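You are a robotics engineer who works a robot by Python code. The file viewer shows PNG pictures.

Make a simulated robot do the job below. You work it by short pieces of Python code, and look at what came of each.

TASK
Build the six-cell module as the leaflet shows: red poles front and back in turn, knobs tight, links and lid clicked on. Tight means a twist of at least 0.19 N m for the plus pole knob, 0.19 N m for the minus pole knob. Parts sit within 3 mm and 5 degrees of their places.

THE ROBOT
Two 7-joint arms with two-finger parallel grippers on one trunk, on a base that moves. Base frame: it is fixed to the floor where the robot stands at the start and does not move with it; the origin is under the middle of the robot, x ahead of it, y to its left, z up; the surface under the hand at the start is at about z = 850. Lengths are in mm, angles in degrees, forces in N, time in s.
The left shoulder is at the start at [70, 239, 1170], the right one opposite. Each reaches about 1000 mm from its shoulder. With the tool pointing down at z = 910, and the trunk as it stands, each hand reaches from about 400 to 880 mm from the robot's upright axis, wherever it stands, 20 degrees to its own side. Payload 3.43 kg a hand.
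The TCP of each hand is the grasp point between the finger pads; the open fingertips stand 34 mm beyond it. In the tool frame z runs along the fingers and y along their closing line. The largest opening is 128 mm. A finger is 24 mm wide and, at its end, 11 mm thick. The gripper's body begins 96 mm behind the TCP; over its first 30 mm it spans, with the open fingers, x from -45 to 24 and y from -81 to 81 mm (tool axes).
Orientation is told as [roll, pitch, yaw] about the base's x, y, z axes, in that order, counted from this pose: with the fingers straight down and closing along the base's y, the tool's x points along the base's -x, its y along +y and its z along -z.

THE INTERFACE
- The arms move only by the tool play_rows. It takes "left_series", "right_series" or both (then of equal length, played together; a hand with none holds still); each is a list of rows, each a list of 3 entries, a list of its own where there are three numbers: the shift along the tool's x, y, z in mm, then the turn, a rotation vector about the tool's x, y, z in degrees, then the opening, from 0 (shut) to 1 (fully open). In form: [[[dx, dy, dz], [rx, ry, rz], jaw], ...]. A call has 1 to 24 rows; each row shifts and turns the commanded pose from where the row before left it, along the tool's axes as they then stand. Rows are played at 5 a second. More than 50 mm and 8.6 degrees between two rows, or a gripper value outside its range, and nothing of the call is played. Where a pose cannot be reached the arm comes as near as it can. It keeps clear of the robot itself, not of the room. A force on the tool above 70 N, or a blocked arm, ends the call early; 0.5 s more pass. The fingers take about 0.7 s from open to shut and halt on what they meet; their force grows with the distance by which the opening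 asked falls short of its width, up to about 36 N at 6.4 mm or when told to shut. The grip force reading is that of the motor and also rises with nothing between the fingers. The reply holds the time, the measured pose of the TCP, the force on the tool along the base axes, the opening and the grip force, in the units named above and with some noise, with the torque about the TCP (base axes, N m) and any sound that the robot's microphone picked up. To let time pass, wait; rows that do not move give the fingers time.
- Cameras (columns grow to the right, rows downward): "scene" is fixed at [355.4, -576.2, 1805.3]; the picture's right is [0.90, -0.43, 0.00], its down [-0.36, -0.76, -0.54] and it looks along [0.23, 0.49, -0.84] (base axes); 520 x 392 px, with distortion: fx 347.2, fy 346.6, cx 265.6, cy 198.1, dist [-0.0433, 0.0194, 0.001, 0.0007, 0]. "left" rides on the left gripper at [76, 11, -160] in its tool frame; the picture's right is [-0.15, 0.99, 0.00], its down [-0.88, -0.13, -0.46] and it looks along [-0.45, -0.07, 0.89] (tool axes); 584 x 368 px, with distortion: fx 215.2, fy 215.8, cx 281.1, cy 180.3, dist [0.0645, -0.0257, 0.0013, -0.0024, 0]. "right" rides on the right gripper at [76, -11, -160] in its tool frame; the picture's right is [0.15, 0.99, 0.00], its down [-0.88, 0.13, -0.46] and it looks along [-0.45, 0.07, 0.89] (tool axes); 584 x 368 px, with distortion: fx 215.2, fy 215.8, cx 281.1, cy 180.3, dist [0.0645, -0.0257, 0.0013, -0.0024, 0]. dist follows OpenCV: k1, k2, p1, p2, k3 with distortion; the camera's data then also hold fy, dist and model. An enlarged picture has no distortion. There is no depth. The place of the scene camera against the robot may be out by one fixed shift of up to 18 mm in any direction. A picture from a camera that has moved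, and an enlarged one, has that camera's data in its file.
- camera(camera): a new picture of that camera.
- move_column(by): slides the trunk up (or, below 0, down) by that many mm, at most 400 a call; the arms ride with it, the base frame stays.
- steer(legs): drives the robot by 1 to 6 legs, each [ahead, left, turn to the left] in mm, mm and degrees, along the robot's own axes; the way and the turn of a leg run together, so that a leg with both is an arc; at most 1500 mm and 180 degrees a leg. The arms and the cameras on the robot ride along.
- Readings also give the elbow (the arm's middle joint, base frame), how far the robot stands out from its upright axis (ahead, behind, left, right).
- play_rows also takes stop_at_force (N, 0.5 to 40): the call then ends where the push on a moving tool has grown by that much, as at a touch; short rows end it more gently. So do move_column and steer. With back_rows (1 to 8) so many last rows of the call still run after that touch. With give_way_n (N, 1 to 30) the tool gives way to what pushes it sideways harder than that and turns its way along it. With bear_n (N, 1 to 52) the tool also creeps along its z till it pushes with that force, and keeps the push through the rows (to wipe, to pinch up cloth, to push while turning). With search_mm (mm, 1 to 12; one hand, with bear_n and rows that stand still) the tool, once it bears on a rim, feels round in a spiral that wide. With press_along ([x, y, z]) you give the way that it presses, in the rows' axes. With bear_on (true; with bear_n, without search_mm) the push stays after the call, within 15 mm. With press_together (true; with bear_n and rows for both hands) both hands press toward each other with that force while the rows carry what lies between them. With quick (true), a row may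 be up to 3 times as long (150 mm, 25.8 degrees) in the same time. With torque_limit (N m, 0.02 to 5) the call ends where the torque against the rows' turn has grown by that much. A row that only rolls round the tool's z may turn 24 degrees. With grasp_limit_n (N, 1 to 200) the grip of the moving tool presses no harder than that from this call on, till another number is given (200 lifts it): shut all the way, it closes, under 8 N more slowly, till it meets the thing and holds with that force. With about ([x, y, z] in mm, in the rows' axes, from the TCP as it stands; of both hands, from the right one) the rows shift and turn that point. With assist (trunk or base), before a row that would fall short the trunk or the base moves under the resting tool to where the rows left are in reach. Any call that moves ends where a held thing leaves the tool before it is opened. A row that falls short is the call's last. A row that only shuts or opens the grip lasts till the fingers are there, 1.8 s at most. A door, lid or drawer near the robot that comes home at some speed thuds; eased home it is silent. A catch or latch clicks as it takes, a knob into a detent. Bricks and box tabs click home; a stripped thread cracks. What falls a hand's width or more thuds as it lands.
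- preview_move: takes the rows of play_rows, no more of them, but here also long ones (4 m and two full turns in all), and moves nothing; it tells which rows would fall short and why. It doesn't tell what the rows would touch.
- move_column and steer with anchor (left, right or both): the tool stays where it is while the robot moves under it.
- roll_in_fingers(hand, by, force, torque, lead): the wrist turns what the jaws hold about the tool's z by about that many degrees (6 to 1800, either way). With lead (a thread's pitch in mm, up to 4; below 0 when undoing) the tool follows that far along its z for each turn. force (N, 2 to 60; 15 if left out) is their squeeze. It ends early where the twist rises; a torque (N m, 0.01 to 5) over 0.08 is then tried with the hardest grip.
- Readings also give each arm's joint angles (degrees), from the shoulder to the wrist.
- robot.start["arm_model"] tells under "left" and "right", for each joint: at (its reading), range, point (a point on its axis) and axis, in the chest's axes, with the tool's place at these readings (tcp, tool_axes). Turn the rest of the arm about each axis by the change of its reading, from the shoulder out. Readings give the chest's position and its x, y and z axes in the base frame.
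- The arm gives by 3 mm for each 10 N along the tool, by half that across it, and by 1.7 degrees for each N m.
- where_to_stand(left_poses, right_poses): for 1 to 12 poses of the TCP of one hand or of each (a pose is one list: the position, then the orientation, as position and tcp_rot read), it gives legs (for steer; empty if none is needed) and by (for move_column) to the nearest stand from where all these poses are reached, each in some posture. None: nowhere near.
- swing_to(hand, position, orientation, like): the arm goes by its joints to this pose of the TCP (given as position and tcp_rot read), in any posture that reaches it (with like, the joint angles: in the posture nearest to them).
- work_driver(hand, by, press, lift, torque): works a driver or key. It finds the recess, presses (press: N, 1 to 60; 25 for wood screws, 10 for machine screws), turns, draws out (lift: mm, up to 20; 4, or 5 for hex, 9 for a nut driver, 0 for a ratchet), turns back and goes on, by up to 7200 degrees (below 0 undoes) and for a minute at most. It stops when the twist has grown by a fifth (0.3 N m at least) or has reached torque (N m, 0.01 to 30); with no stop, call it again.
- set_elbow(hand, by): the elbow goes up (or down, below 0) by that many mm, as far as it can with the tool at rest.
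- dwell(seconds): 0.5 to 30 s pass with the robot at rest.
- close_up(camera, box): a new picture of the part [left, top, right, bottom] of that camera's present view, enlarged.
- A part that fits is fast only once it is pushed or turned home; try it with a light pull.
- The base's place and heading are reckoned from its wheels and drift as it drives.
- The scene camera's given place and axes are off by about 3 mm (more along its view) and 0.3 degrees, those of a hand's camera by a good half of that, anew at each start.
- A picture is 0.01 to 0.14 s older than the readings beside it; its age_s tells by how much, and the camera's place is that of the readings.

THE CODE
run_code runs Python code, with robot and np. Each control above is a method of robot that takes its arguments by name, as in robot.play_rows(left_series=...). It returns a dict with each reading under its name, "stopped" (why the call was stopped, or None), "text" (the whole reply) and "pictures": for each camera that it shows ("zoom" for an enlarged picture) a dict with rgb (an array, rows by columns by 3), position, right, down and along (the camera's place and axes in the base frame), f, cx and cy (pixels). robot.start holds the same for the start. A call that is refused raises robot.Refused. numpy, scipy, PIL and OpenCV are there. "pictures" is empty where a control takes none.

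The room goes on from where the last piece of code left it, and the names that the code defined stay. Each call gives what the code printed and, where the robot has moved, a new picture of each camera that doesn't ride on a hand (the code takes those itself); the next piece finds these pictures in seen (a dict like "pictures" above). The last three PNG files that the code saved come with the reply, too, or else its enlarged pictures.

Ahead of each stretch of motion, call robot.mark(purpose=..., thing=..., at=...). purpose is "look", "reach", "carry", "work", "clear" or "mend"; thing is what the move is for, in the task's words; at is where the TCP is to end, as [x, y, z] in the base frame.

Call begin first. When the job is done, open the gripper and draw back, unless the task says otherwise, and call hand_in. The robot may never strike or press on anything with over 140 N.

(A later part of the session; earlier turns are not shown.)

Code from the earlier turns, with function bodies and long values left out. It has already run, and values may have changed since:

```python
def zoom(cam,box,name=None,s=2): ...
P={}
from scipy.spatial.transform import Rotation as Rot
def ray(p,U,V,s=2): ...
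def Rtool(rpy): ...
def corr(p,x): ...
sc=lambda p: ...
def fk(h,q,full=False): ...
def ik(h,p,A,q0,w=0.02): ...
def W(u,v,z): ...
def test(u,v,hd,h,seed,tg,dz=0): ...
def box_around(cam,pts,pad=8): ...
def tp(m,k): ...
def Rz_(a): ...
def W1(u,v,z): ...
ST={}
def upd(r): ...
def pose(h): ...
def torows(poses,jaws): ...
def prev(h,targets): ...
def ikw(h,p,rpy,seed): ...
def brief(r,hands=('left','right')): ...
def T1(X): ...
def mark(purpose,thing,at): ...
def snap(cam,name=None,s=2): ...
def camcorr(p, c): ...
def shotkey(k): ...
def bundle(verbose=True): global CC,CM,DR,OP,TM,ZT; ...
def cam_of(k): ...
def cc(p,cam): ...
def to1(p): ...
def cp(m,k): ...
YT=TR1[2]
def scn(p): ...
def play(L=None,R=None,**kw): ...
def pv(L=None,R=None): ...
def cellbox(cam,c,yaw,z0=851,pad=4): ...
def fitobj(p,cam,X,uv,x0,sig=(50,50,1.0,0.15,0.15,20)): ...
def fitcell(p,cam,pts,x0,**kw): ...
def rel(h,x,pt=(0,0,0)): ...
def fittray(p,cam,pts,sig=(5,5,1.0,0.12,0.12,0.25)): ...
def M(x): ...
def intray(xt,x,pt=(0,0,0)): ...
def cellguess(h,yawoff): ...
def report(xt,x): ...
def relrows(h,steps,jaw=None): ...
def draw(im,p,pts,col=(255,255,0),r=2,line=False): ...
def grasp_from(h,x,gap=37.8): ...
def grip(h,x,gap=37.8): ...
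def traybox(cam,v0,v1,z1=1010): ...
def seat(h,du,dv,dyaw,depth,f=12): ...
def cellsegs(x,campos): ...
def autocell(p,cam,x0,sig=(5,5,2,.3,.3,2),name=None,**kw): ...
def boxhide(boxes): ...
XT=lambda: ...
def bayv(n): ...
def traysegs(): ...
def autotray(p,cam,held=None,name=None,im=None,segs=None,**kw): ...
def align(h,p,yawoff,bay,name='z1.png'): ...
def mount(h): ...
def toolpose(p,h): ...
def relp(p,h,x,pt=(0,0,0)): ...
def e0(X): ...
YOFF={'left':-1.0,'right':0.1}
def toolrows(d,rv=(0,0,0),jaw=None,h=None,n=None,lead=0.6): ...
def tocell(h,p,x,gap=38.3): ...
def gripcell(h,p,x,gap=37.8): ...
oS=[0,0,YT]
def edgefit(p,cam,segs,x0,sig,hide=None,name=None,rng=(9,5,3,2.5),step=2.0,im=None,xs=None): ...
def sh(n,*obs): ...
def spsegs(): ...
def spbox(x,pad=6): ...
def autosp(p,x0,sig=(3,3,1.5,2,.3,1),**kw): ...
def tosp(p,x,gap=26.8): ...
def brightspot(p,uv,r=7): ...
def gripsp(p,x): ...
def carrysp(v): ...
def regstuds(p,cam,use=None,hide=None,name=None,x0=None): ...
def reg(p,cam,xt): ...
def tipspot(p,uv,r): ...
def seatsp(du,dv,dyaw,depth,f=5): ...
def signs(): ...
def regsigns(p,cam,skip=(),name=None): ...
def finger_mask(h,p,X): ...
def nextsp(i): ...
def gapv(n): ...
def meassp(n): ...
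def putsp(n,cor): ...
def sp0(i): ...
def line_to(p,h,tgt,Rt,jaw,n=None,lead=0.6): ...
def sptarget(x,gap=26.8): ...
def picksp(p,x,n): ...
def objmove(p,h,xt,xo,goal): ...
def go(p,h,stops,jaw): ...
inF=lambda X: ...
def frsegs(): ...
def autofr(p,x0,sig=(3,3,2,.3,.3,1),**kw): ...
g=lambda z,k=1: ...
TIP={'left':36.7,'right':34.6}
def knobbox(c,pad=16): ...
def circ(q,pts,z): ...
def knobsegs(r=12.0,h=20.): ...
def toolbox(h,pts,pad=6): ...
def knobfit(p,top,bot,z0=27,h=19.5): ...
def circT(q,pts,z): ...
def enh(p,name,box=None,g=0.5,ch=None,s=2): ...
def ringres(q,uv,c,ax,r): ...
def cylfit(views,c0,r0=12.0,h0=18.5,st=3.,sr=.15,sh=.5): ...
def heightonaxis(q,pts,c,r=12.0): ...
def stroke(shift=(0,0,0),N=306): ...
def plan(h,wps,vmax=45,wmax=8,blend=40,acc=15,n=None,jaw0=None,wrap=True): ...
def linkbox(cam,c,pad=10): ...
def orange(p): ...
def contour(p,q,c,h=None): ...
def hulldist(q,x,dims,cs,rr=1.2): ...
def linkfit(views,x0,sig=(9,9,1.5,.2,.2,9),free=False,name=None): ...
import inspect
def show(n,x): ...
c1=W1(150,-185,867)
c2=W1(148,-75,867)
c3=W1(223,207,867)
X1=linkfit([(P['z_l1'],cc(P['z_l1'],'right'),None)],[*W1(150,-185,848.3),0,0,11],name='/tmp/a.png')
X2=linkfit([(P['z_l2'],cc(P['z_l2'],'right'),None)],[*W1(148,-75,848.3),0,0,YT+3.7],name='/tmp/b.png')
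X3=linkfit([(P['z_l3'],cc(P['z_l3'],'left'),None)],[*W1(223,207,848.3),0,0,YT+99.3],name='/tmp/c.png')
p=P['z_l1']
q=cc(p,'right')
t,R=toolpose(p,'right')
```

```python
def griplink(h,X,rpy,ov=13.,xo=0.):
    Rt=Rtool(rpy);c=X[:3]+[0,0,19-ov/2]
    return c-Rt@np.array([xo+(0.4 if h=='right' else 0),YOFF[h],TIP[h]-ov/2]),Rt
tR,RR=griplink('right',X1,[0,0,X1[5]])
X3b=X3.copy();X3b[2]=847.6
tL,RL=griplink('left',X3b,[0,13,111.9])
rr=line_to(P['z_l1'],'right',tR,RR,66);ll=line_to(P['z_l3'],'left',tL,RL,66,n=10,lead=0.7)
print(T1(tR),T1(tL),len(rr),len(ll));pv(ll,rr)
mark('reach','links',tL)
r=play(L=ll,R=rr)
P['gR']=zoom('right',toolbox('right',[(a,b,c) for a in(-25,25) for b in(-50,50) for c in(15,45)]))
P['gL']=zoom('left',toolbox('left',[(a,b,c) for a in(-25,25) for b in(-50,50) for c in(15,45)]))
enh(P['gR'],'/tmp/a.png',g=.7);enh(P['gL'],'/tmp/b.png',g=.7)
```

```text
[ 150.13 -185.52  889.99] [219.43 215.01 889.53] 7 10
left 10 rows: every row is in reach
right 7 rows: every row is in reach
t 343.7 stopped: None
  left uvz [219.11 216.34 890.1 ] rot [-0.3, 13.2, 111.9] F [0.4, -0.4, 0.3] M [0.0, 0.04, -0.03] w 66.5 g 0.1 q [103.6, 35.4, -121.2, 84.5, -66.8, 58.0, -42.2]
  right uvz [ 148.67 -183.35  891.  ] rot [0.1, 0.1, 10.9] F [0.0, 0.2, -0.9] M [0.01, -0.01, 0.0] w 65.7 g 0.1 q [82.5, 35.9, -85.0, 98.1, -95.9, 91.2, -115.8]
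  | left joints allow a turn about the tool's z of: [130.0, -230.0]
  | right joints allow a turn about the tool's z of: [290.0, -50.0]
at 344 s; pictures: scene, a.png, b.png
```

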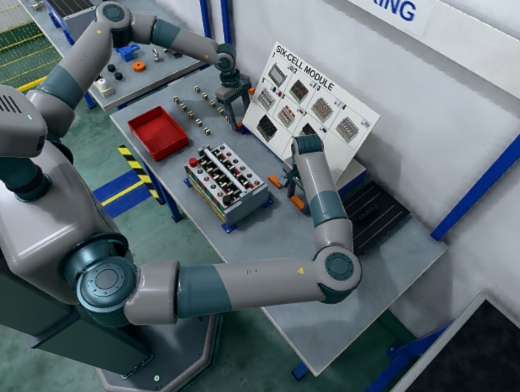

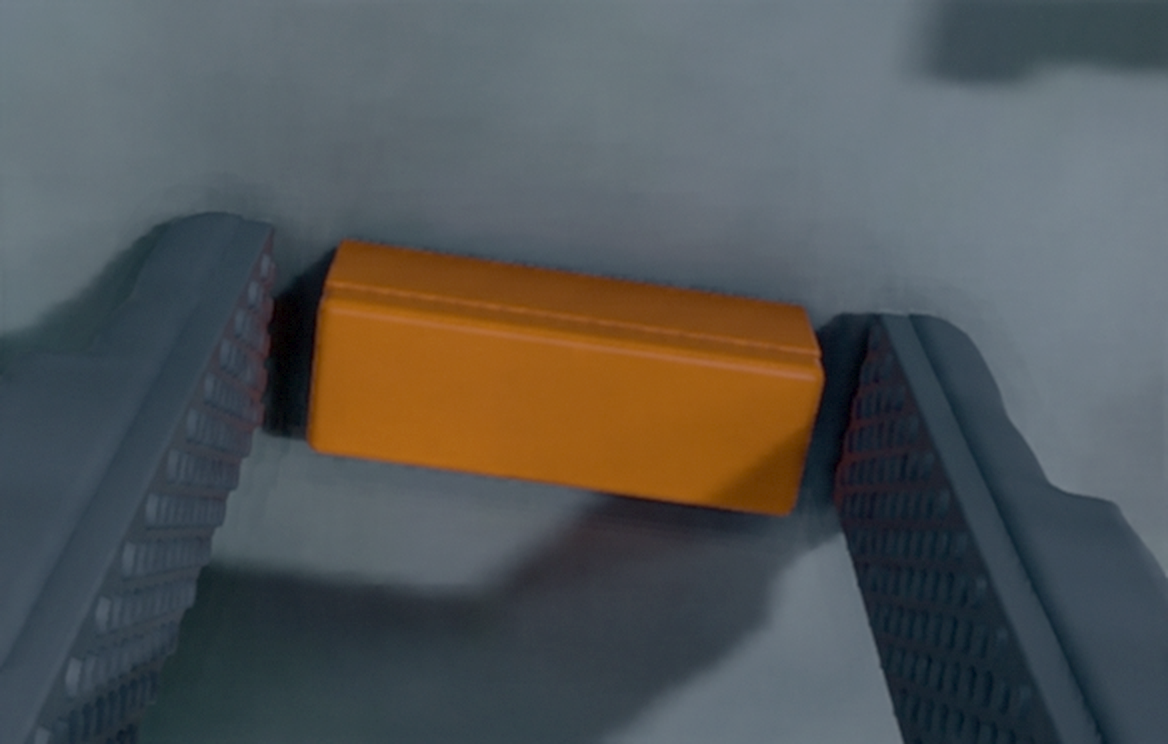

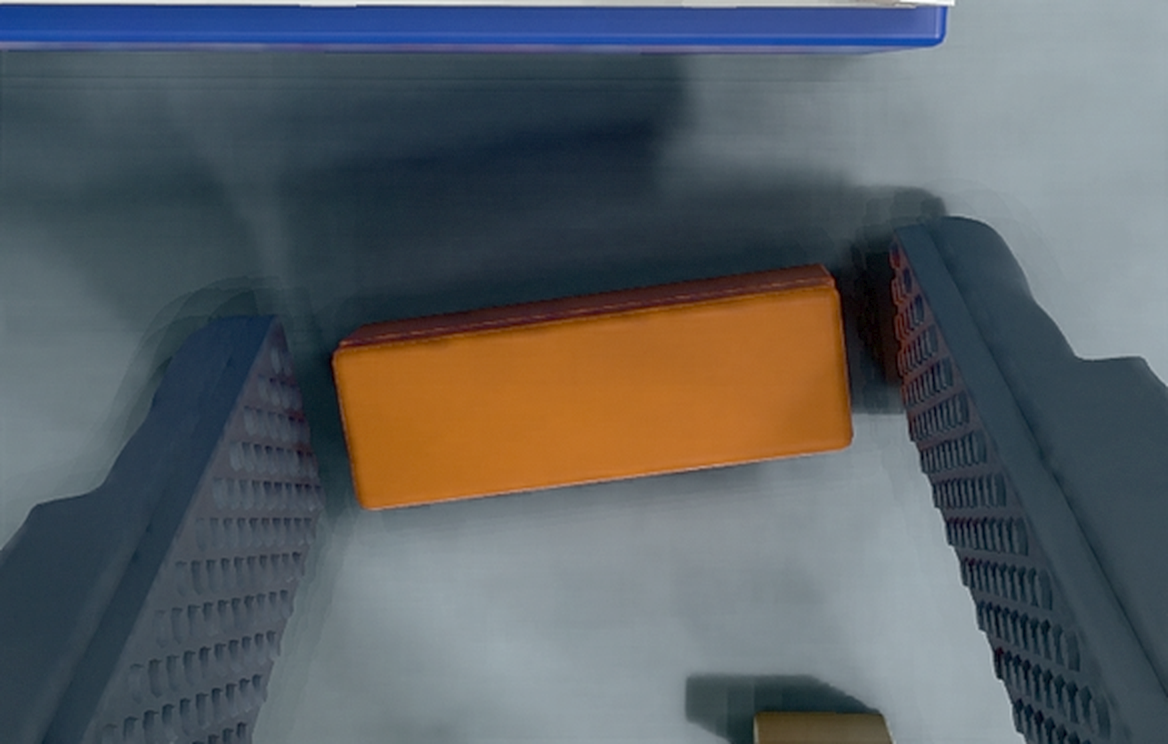

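```python
G1=linkfit([(P['gR'],cc(P['gR'],'right'),None)],X1,sig=(9,9,3,.2,.2,9),name='/tmp/a.png');show('l1',G1);print(relp(P['gR'],'right',G1,(0,0,19)).round(2),(toolpose(P['gR'],'right')[1].T@M(G1)).round(3))
G3=linkfit([(P['gL'],cc(P['gL'],'left'),None)],X3b,sig=(9,9,3,.2,.2,9),name='/tmp/b.png');show('l3',G3);print(relp(P['gL'],'left',G3,(0,0,19)).round(2),(toolpose(P['gL'],'left')[1].T@M(G3)).round(3))
for n,h,G in(('gR','right',G1),('gL','left',G3)):
    g=linkfit([(P[n],cc(P[n],h),None)],G,sig=(9,9,1,.2,.2,9),free=True);show(n,g)
```

```text
link pts 338 med 0.10 in 100% l1 uvz [ 148.55 -185.48  849.72] tilt [-0.03  0.33] yaw abs 10.67 rel -2.81 []
[ 0.48  0.23 20.77] [[-1.   -0.   -0.01]
 [-0.    1.    0.  ]
 [ 0.01  0.   -1.  ]]
   link pts 331 med 0.14 in 63% l3 uvz [221.98 209.52 847.32] tilt [-0.01 -0.31] yaw abs 111.55 rel 98.07 []
[ 0.98 -1.32 24.18] [[-0.97 -0.01  0.23]
 [-0.01  1.   -0.  ]
 [-0.23 -0.   -0.97]]
   link pts 338 med 0.03 in 100% gR uvz [ 148.68 -185.47  849.73] tilt [-0.04  0.33] yaw abs 10.68 rel -2.80 [26.94  9.13 18.43]
   link pts 331 med 0.04 in 93% gL uvz [221.92 210.63 847.32] tilt [-0.01 -0.32] yaw abs 111.62 rel 98.13 [27.25  7.98 18.  ]
at 344 s; pictures: a.png, b.png
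```

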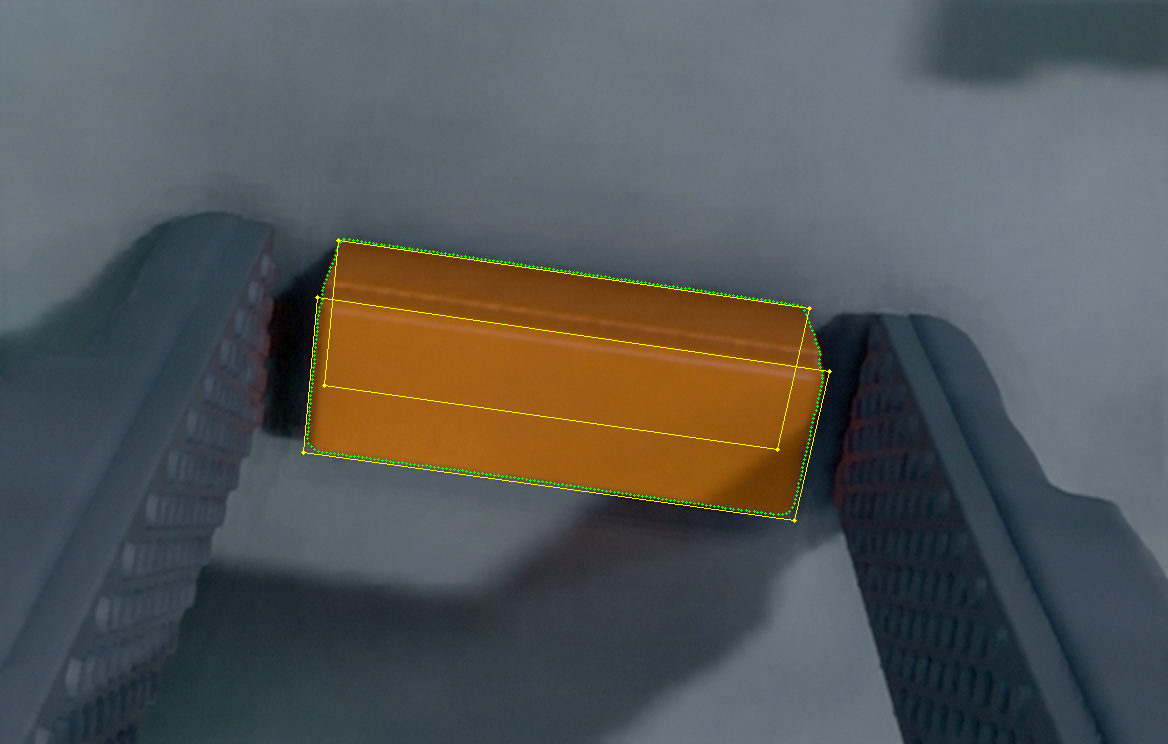

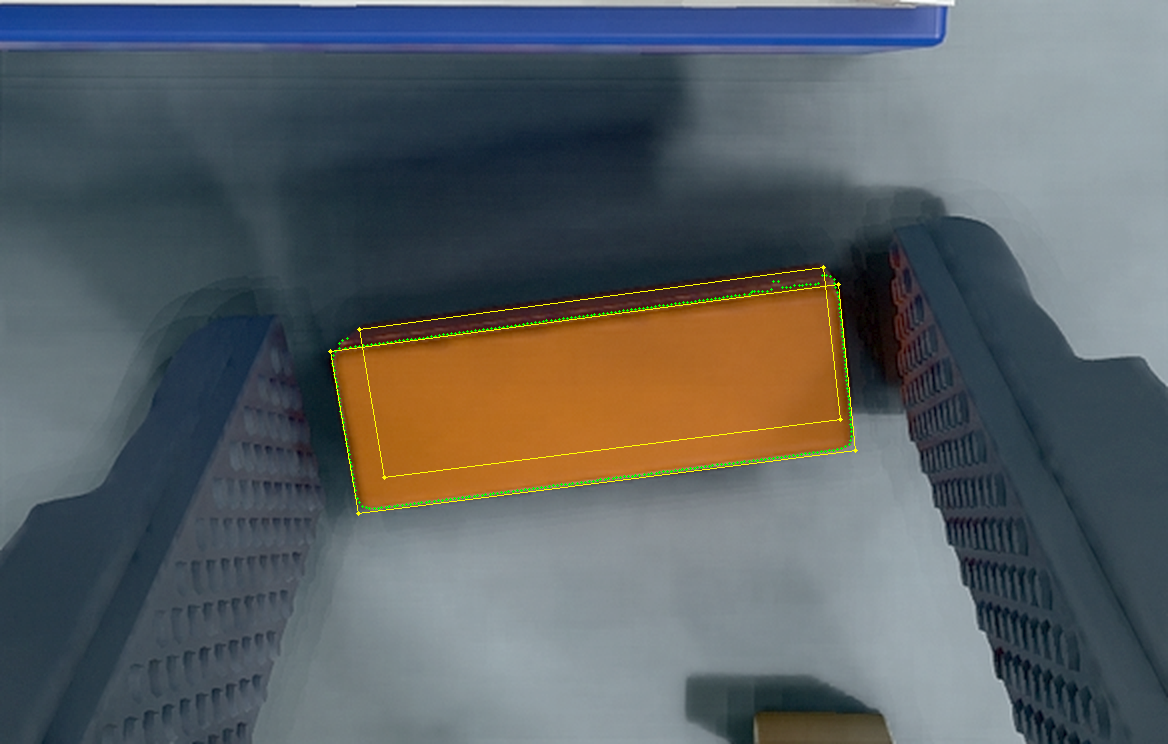

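```python
mark('reach','link',tL)
r=play(L=[[[0,0,0],[0,0,0],44/128]])
def inhand(p,h,X):
    t,R=toolpose(p,h);return R.T@(X[:3]-t),R.T@M(X)
def tcp_for(rel,goal,rpy): return np.array(goal)-Rtool(rpy)@rel
relL=inhand(P['gL'],'left',G3);print(relL[0])
LP={'b12':(55.45,72.35),'b34':(54.65,0.55),'b56':(54.6,-71.4),'f23':(-54.75,36.05),'f45':(-55.3,-35.6)}
o=[0,13,YT];end=tcp_for(relL[0],W1(*LP['b12'],976),o);print(T1(end))
ll,Q=plan('left',[(W1(205,235,995),[0,13,108],None),(W1(120,190,1035),[0,13,65],None),(end+[0,0,14],o,None),(end,o,None)],blend=[50,60,14])
pv(ll);print(np.array([T1(q[:3]) for q in Q]).round(0)[::2])
```

```text
t 344.3 stopped: None
  left uvz [218.86 216.6  889.8 ] rot [-0.3, 13.2, 111.9] F [-0.3, 0.0, 0.1] M [-0.01, -0.02, 0.03] w 53.2 g 34.4 q [103.5, 35.5, -121.2, 84.5, -66.9, 58.0, -42.2]
  | left joints allow a turn about the tool's z of: [130.0, -230.0]
[-3.39 -1.27 42.67]
[  61.75   73.62 1018.34]
left 16 rows: every row is in reach
[[ 219.  217.  890.]
 [ 213.  224.  933.]
 [ 187.  224.  999.]
 [ 156.  209. 1018.]
 [ 129.  187. 1028.]
 [ 106.  159. 1033.]
 [  87.  125. 1034.]
 [  70.   89. 1033.]
 [  62.   74. 1018.]]
at 344 s; pictures: scene
```

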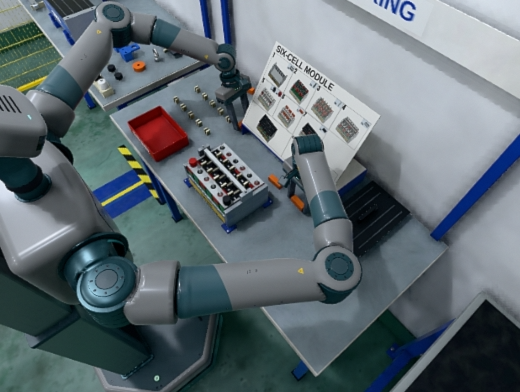

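```python
mark('carry','link',end)
r=play(L=ll)
P['h']=zoom('left',traybox('left') if 'traybox' in globals() else [0,0,584,368])
enh(P['h'],'/tmp/a.png',g=.7)
P['hl']=zoom('left',toolbox('left',[(a,b,c) for a in(-25,25) for b in(-50,50) for c in(15,60)]));enh(P['hl'],'/tmp/b.png',g=.7)
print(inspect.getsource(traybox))
```

```text
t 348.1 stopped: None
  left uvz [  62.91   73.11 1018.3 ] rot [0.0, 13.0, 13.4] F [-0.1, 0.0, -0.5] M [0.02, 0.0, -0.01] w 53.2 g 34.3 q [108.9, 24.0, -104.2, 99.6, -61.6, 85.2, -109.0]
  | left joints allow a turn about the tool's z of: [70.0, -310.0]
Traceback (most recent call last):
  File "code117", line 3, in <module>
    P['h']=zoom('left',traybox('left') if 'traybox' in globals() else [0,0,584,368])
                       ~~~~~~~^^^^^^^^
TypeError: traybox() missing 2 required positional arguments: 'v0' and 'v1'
at 348 s; pictures: scene
```

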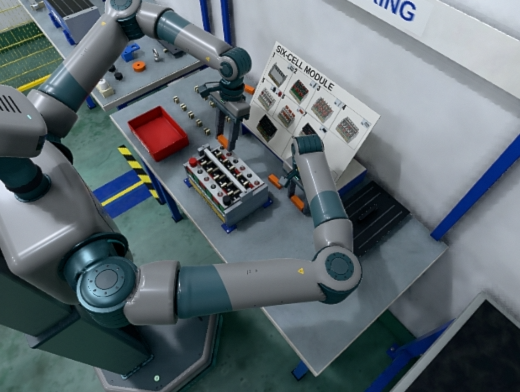

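```python
def modbox(h,v0,v1,u0=-70,u1=75): return box_around(h,[W1(u,v,z) for u in(u0,u1) for v in(v0,v1) for z in(945,965)],4)
P['h']=zoom('left',modbox('left',-70,115))
P['hl']=zoom('left',toolbox('left',[(a,b,c) for a in(-25,25) for b in(-50,50) for c in(15,60)]));enh(P['hl'],'/tmp/b.png',g=.7)
xt=regsigns(P['h'],'left',name='/tmp/a.png');print(np.round(xt-XT(),2))
```

```text
   fit rms 0.8 max 1.9    fit rms 0.7 max 1.8 ['1+', '1-', '2+', '2-', '3+', '3-', '4+', '4-', '5+', '5-', '6+', '6-']
[ 0.83 -1.31 -0.37 -0.    0.    0.07]
at 348 s; pictures: b.png, a.png
```

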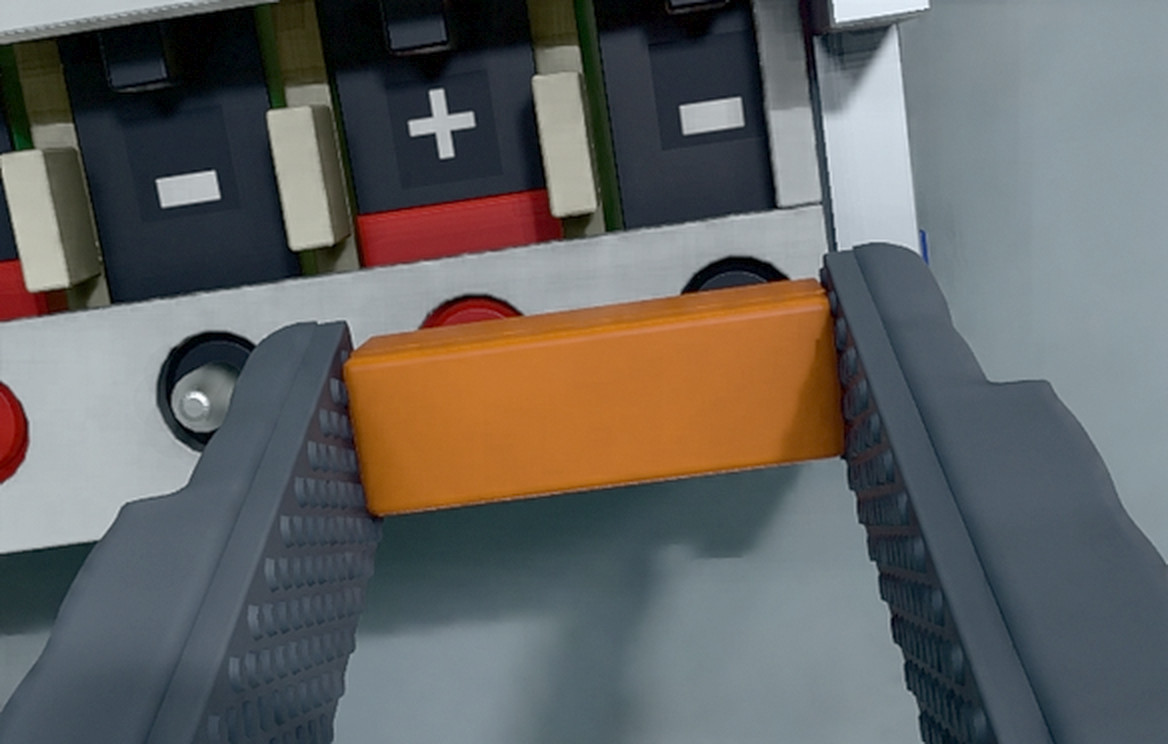

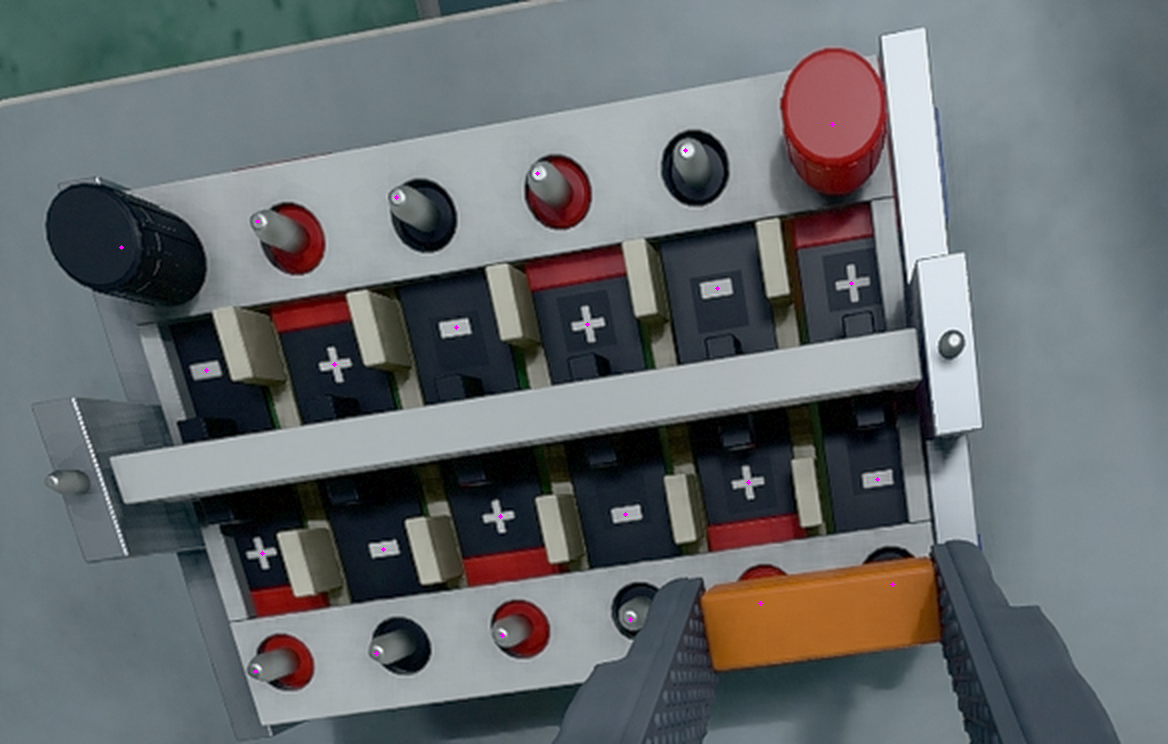

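```python
def tox(pos,R): return np.r_[pos,Rot.from_matrix(R).as_euler('xyz',degrees=True)]
def refit(p,h,rel,name=None,sig=(2,2,1.,.3,.3,1.5),fl=None):
    t,R=toolpose(p,h);x=linkfit([(p,cc(p,h),fl)],tox(t+R@rel[0],R@rel[1]),sig=sig,name=name);n=inhand(p,h,x)
    print('\n   in hand',n[0].round(2),'turn vs before',np.degrees(Rot.from_matrix(n[1]@rel[1].T).as_rotvec()).round(2));return n
def linknow(p,h,xt,rel):
    t,R=toolpose(p,h);Ri=M(XT())@M(xt).T;x=tox(Ri@(t+R@rel[0]-xt[:3])+XT()[:3],Ri@R@rel[1])
    print('   link uvz',T1(x[:3]),'rot about u,v,z',np.degrees(Rot.from_matrix(Rz_(YT).T@M(x)).as_rotvec()).round(2));return x
rel=refit(P['hl'],'left',relL,'/tmp/b.png')
xo=linknow(P['h'],'left',xt,rel);linknow(P['h'],'left',xt,relL)
print(LP['b12'])
```

```text
link pts 320 med 0.09 in 99% 
   in hand [-2.55 -1.06 41.98] turn vs before [-0.02  0.49 -0.05]
   link uvz [ 56.53  72.27 977.5 ] rot about u,v,z [ 0.26  0.16 -0.39]
   link uvz [ 57.2   72.06 976.64] rot about u,v,z [ 0.23 -0.33 -0.43]
(55.45, 72.35)
at 348 s; pictures: b.png
```

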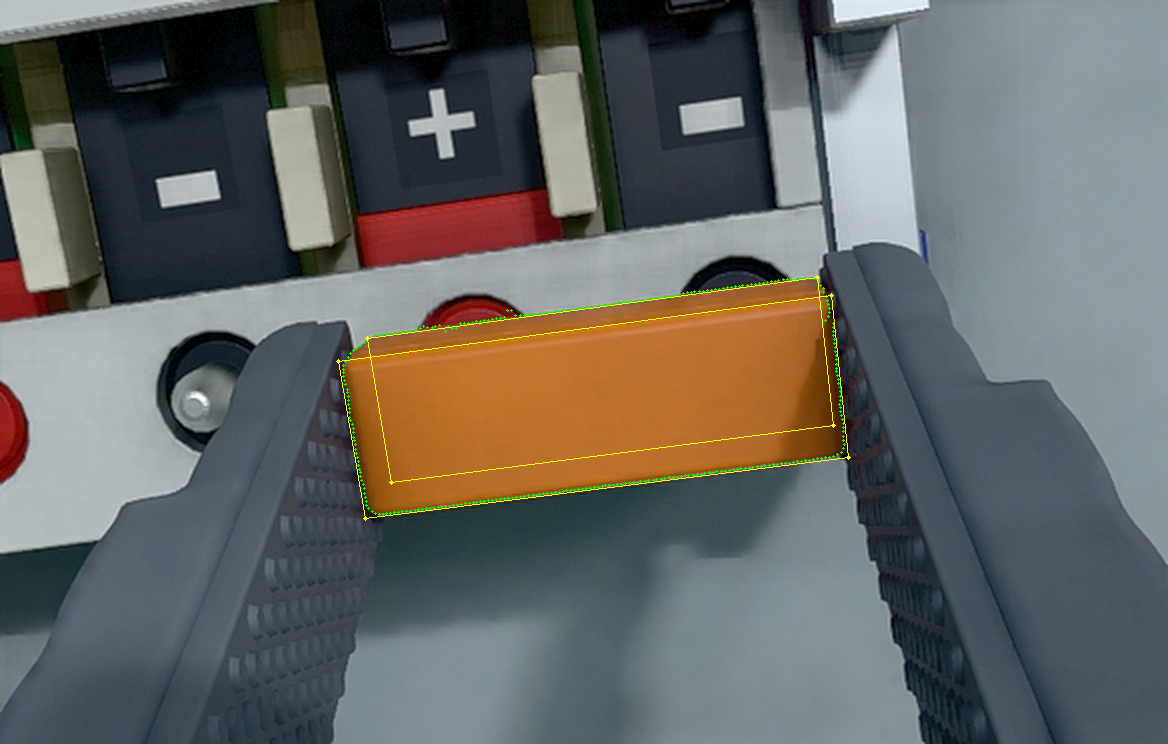

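```python
def lower(p,h,xt,xo,uv,zs,jaw,yaw=0,**kw):
    st=[objmove(p,h,xt,xo,np.r_[W1(*uv,z),0,0,YT+yaw]) for z in zs]
    mark('carry','link',st[-1][0]);rows=go(p,h,st,jaw)
    return play(**{h[0].upper():rows},**kw)
def look(h,v0,v1,rel,skip=()):
    p=zoom(h,modbox(h,v0,v1));xt=regsigns(p,h,skip=skip,name='/tmp/a.png')
    pl=zoom(h,toolbox(h,[(a,b,c) for a in(-25,25) for b in(-50,50) for c in(15,60)]));enh(pl,'/tmp/c.png',g=.7)
    n=refit(pl,h,rel,'/tmp/b.png');return p,xt,n,linknow(p,h,xt,n)
r=lower(P['h'],'left',xt,xo,LP['b12'],[972,966,961,956,951,946.5],44,stop_at_force=10)
p,xt,rel2,xo=look('left',-70,115,rel)
```

```text
t 349.7 stopped: None
  left uvz [ 61.26  73.1  991.6 ] rot [-0.3, 13.2, 13.8] F [-1.8, -0.1, 3.9] M [-0.01, 0.12, 0.02] w 53.2 g 33.6 q [107.3, 24.1, -106.0, 100.7, -63.4, 82.3, -108.5]
  | left joints allow a turn about the tool's z of: [70.0, -310.0]
  | heard: snap
   fit rms 0.7 max 1.8    fit rms 0.7 max 1.7 ['1+', '1-', '2+', '2-', '3+', '3-', '4+', '4-', '5+', '5-', '6+', '6-']
   link pts 318 med 0.06 in 99% 
   in hand [-2.48 -1.05 41.93] turn vs before [-0.04  0.31  0.02]
   link uvz [ 54.88  72.16 949.86] rot about u,v,z [ 0.06  0.5  -0.01]
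at 350 s; pictures: scene, a.png, c.png, b.png
```

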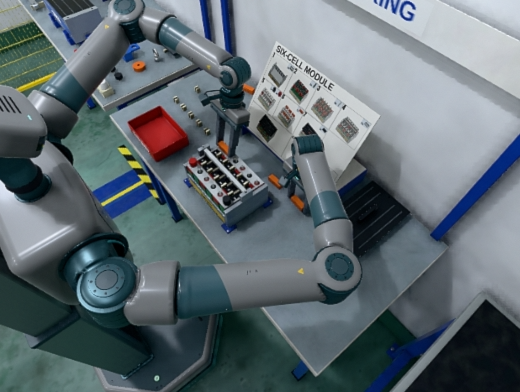

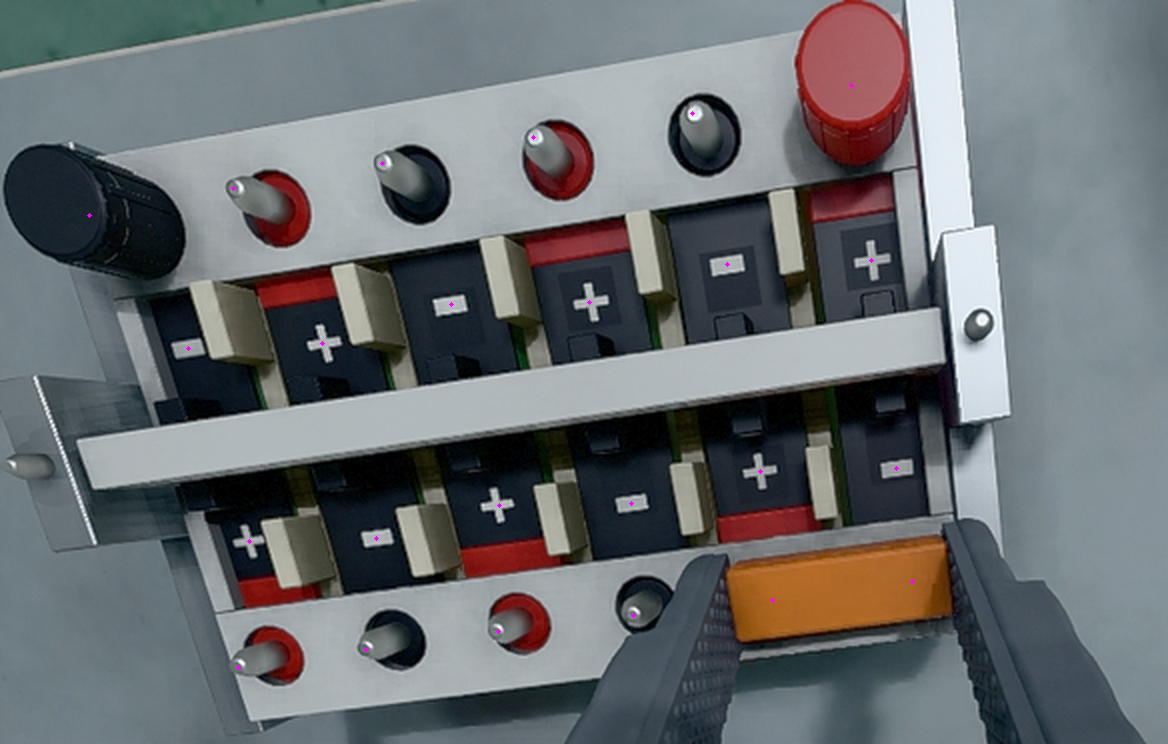

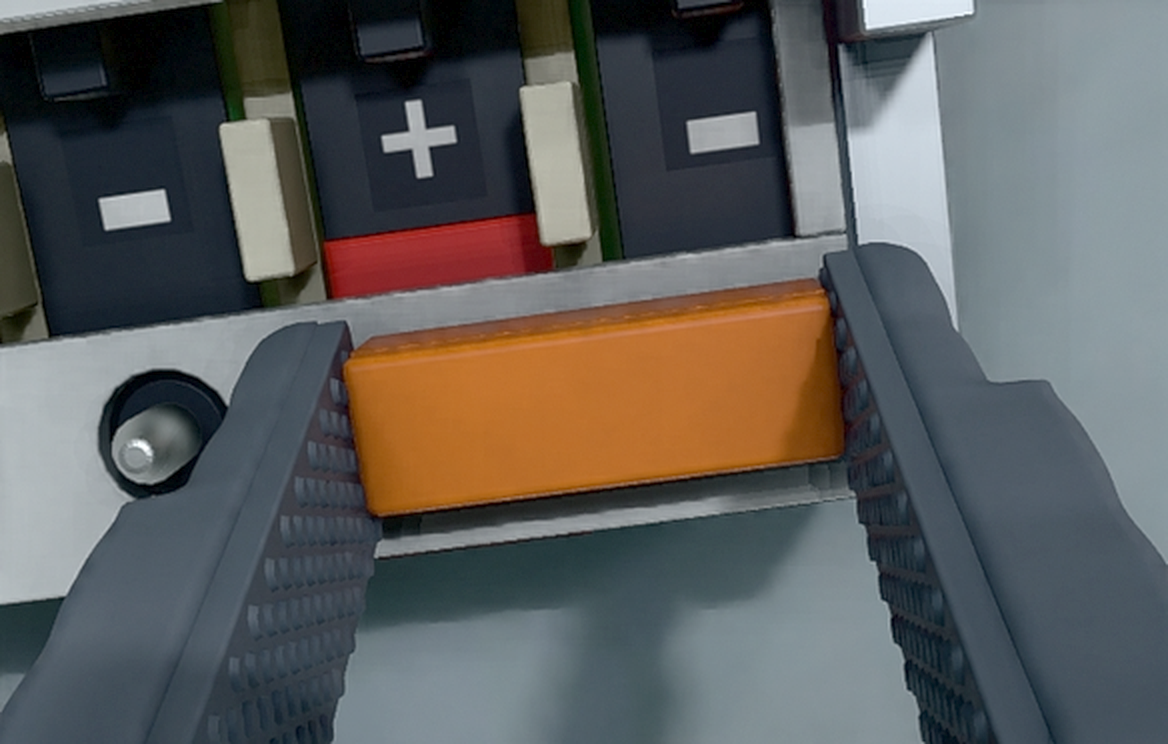

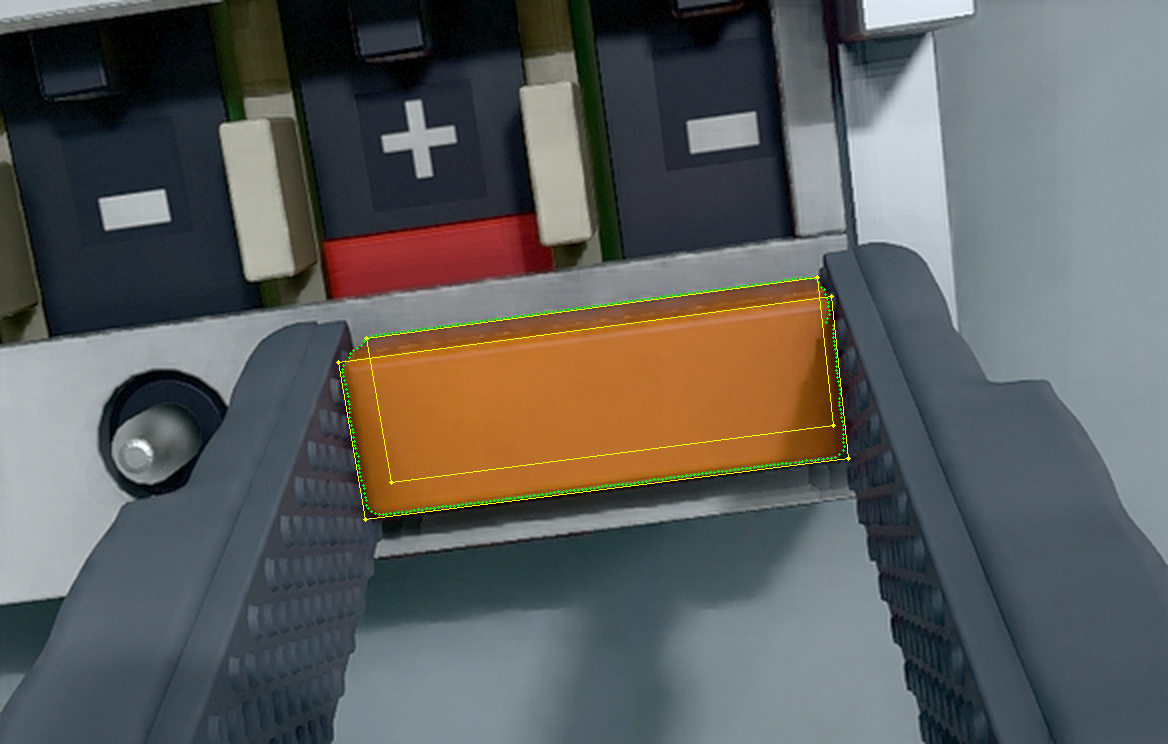

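```python
def vrows(h,dzs,still=2):
    rows=relrows(h,[(0,0,d) for d in dzs]);return rows+[[[0,0,0],[0,0,0],rows[-1][2]]]*still
mark('work','link',pose('left')[0]+[0,0,-1])
r=play(L=vrows('left',[-2,-2.5]),stop_at_force=25)
p=zoom('left',modbox('left',-70,115));xt=regsigns(p,'left');linknow(p,'left',xt,rel)
```

```text
t 350.7 stopped: None
  left uvz [ 61.26  73.1  991.6 ] rot [-0.4, 13.1, 13.7] F [-2.5, 0.0, 18.2] M [0.05, 0.22, -0.01] w 53.2 g 34.4 q [107.0, 24.1, -106.0, 100.4, -63.4, 82.4, -108.7]
  | left joints allow a turn about the tool's z of: [70.0, -310.0]
   fit rms 0.7 max 1.6    fit rms 0.7 max 1.6 ['1+', '1-', '2+', '2-', '3+', '3-', '4+', '4-', '5+', '5-', '6+', '6-']
   link uvz [ 54.93  72.06 949.6 ] rot about u,v,z [-0.02  0.21  0.05]
at 351 s; pictures: scene, 478_zoom.png
```

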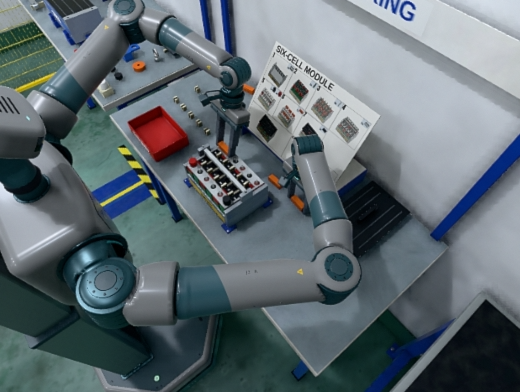

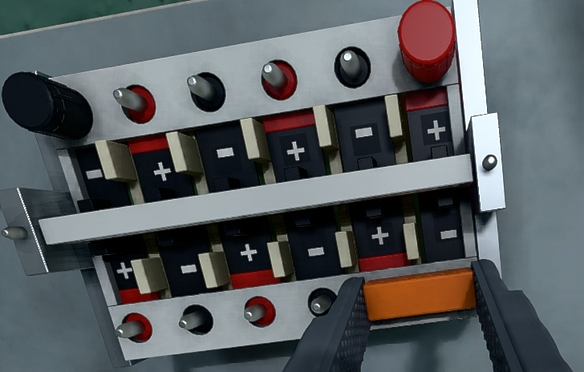

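```python
r=play(L=vrows('left',[4,3.1]))
p=zoom('left',modbox('left',-70,115));xt=regsigns(p,'left');linknow(p,'left',xt,rel)
```

```text
t 351.6 stopped: None
  left uvz [ 61.26  73.1  991.6 ] rot [-0.4, 13.1, 13.7] F [-2.3, -1.8, 2.0] M [0.0, 0.14, 0.04] w 53.2 g 34.0 q [107.1, 24.2, -105.8, 100.7, -63.4, 82.4, -108.5]
  | left joints allow a turn about the tool's z of: [70.0, -310.0]
   fit rms 0.7 max 1.7    fit rms 0.7 max 1.5 ['1+', '1-', '2+', '2-', '3+', '3-', '4+', '4-', '5+', '5-', '6+', '6-']
   link uvz [ 54.94  72.04 949.57] rot about u,v,z [-0.02  0.21  0.04]
at 352 s; pictures: scene, 482_zoom.png
```

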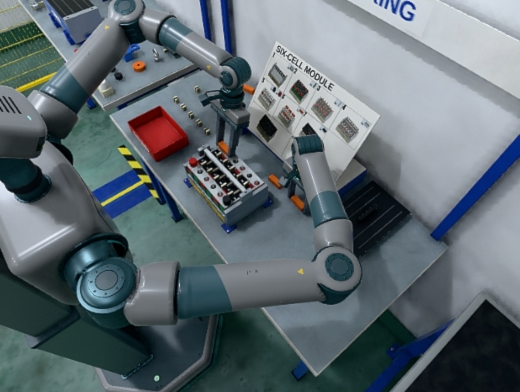

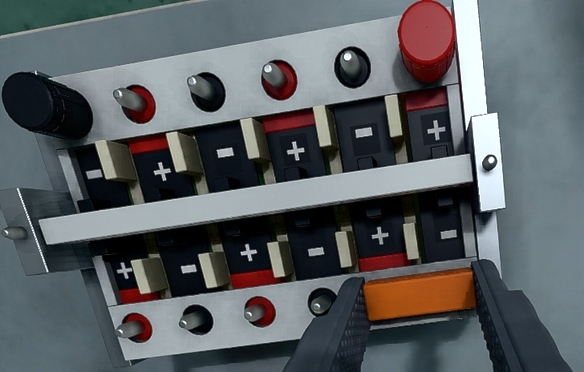

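```python
r=play(L=vrows('left',[2.5]))
p=zoom('left',modbox('left',-70,115));xt=regsigns(p,'left');linknow(p,'left',xt,rel)
P['c12']=p
```

```text
t 352.3 stopped: None
  left uvz [ 61.26  73.1  991.7 ] rot [-0.3, 13.0, 13.7] F [-1.2, -1.7, -5.7] M [-0.05, 0.09, -0.02] w 53.2 g 33.7 q [107.2, 24.2, -105.8, 100.9, -63.5, 82.4, -108.2]
  | left joints allow a turn about the tool's z of: [70.0, -310.0]
   fit rms 0.7 max 1.5    fit rms 0.7 max 1.7 ['1+', '1-', '2+', '2-', '3+', '3-', '4+', '4-', '5+', '5-', '6+', '6-']
   link uvz [ 54.95  72.07 949.64] rot about u,v,z [-0.    0.15  0.05]
at 352 s; pictures: scene, 486_zoom.png
```

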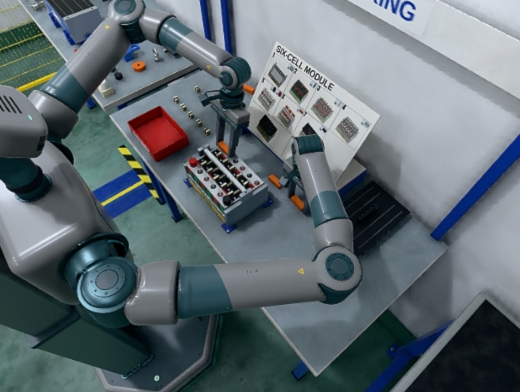

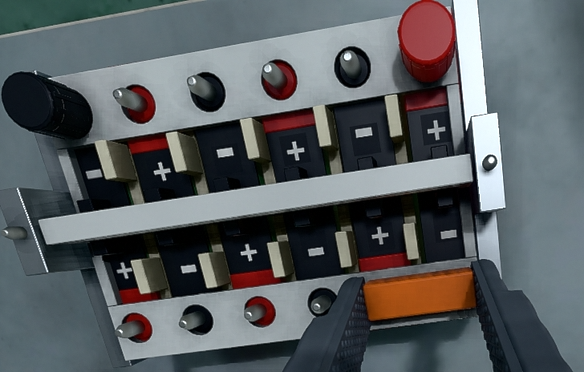

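```python
mark('clear','link',pose('left')[0])
r=play(L=[[[0,0,0],[0,0,0],61/128]],R=[[[0,0,0],[0,0,0],44/128]])
relR=inhand(P['gR'],'right',G1);print(relR[0])
endR=tcp_for(relR[0],W1(*LP['f45'],977),oS)
rr,QR=plan('right',[(W1(140,-180,1010),[0,0,11.5],None),(W1(30,-115,1046),oS,None),(endR+[0,0,24],oS,None),(endR,oS,None)],blend=[60,50,20])
o4=[0,-15,YT-7.3];endL=W1(308,277,985)
ll,QL=plan('left',[(W1(66,75,1036),[0,12,YT],61),(W1(150,270,1045),[0,-2,YT-4],45),(endL,o4,34)],blend=[22,80])
pv(ll,rr);print(np.array([T1(q[:3]) for q in QL]).round(0));print(np.array([T1(q[:3]) for q in QR]).round(0))
```

```text
t 354.4 stopped: None
  left uvz [ 61.6   73.22 991.8 ] rot [-0.3, 13.0, 13.7] F [-0.8, 0.0, -0.2] M [0.02, -0.01, 0.01] w 61.2 g 0.0 q [107.1, 24.1, -105.7, 100.7, -63.5, 82.5, -108.4]
  right uvz [ 147.83 -186.44  890.1 ] rot [0.2, 0.1, 10.9] F [-0.7, -0.4, 0.4] M [-0.01, -0.04, -0.01] w 53.2 g 33.0 q [82.5, 35.8, -85.0, 98.1, -95.9, 91.3, -115.8]
  | left joints allow a turn about the tool's z of: [70.0, -310.0]
  | right joints allow a turn about the tool's z of: [290.0, -50.0]
[ 0.59  0.23 39.77]
left 11 rows: every row is in reach
right 11 rows: every row is in reach
[[  62.   73.  992.]
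 [  63.   74. 1007.]
 [  69.   82. 1033.]
 [  87.  123. 1038.]
 [ 104.  164. 1040.]
 [ 122.  204. 1042.]
 [ 147.  241. 1040.]
 [ 183.  265. 1031.]
 [ 225.  273. 1017.]
 [ 266.  275. 1001.]
 [ 294.  276.  990.]
 [ 308.  277.  985.]]
[[ 148. -186.  890.]
 [ 147. -186.  904.]
 [ 145. -184.  931.]
 [ 141. -181.  972.]
 [ 122. -170. 1007.]
 [  92. -151. 1026.]
 [  57. -131. 1037.]
 [  24. -107. 1043.]
 [  -7.  -81. 1044.]
 [ -37.  -52. 1042.]
 [ -54.  -37. 1030.]
 [ -55.  -36. 1017.]]
at 354 s; pictures: scene
```

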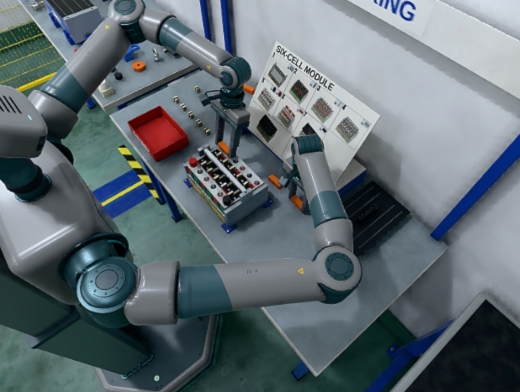

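```python
mark('carry','link',endR)
r=play(L=ll,R=rr)
p,xt,relR2,xo=look('right',-115,70,relR)
P['f45']=(p,xt,xo)
P['l4']=snap('left');enh(P['l4'],'/tmp/c.png',g=.7)
```

```text
t 358.3 stopped: None
  left uvz [307.03 276.81 985.7 ] rot [-0.2, -15.1, 6.4] F [0.1, 0.1, 0.1] M [0.01, -0.02, 0.03] w 34.2 g 0.0 q [102.5, 35.9, -105.4, 74.9, -86.1, 71.8, -148.2]
  right uvz [ -53.78  -33.11 1017.2 ] rot [0.0, -0.2, 13.1] F [0.3, 0.1, 0.1] M [0.03, 0.01, 0.0] w 53.2 g 33.5 q [97.4, 21.2, -82.8, 126.2, -79.0, 93.9, -74.1]
  | left joints allow a turn about the tool's z of: [20.0, -320.0]
  | right joints allow a turn about the tool's z of: [300.0, -100.0]
   fit rms 0.7 max 1.0    fit rms 0.7 max 1.0 ['1+', '2-']
   link pts 323 med 0.15 in 99% 
   in hand [ 0.57  0.26 39.93] turn vs before [0.08 0.37 0.01]
   link uvz [-53.38 -33.52 976.18] rot about u,v,z [-0.22  0.41 -0.57]
at 358 s; pictures: scene, a.png, b.png, c.png
```

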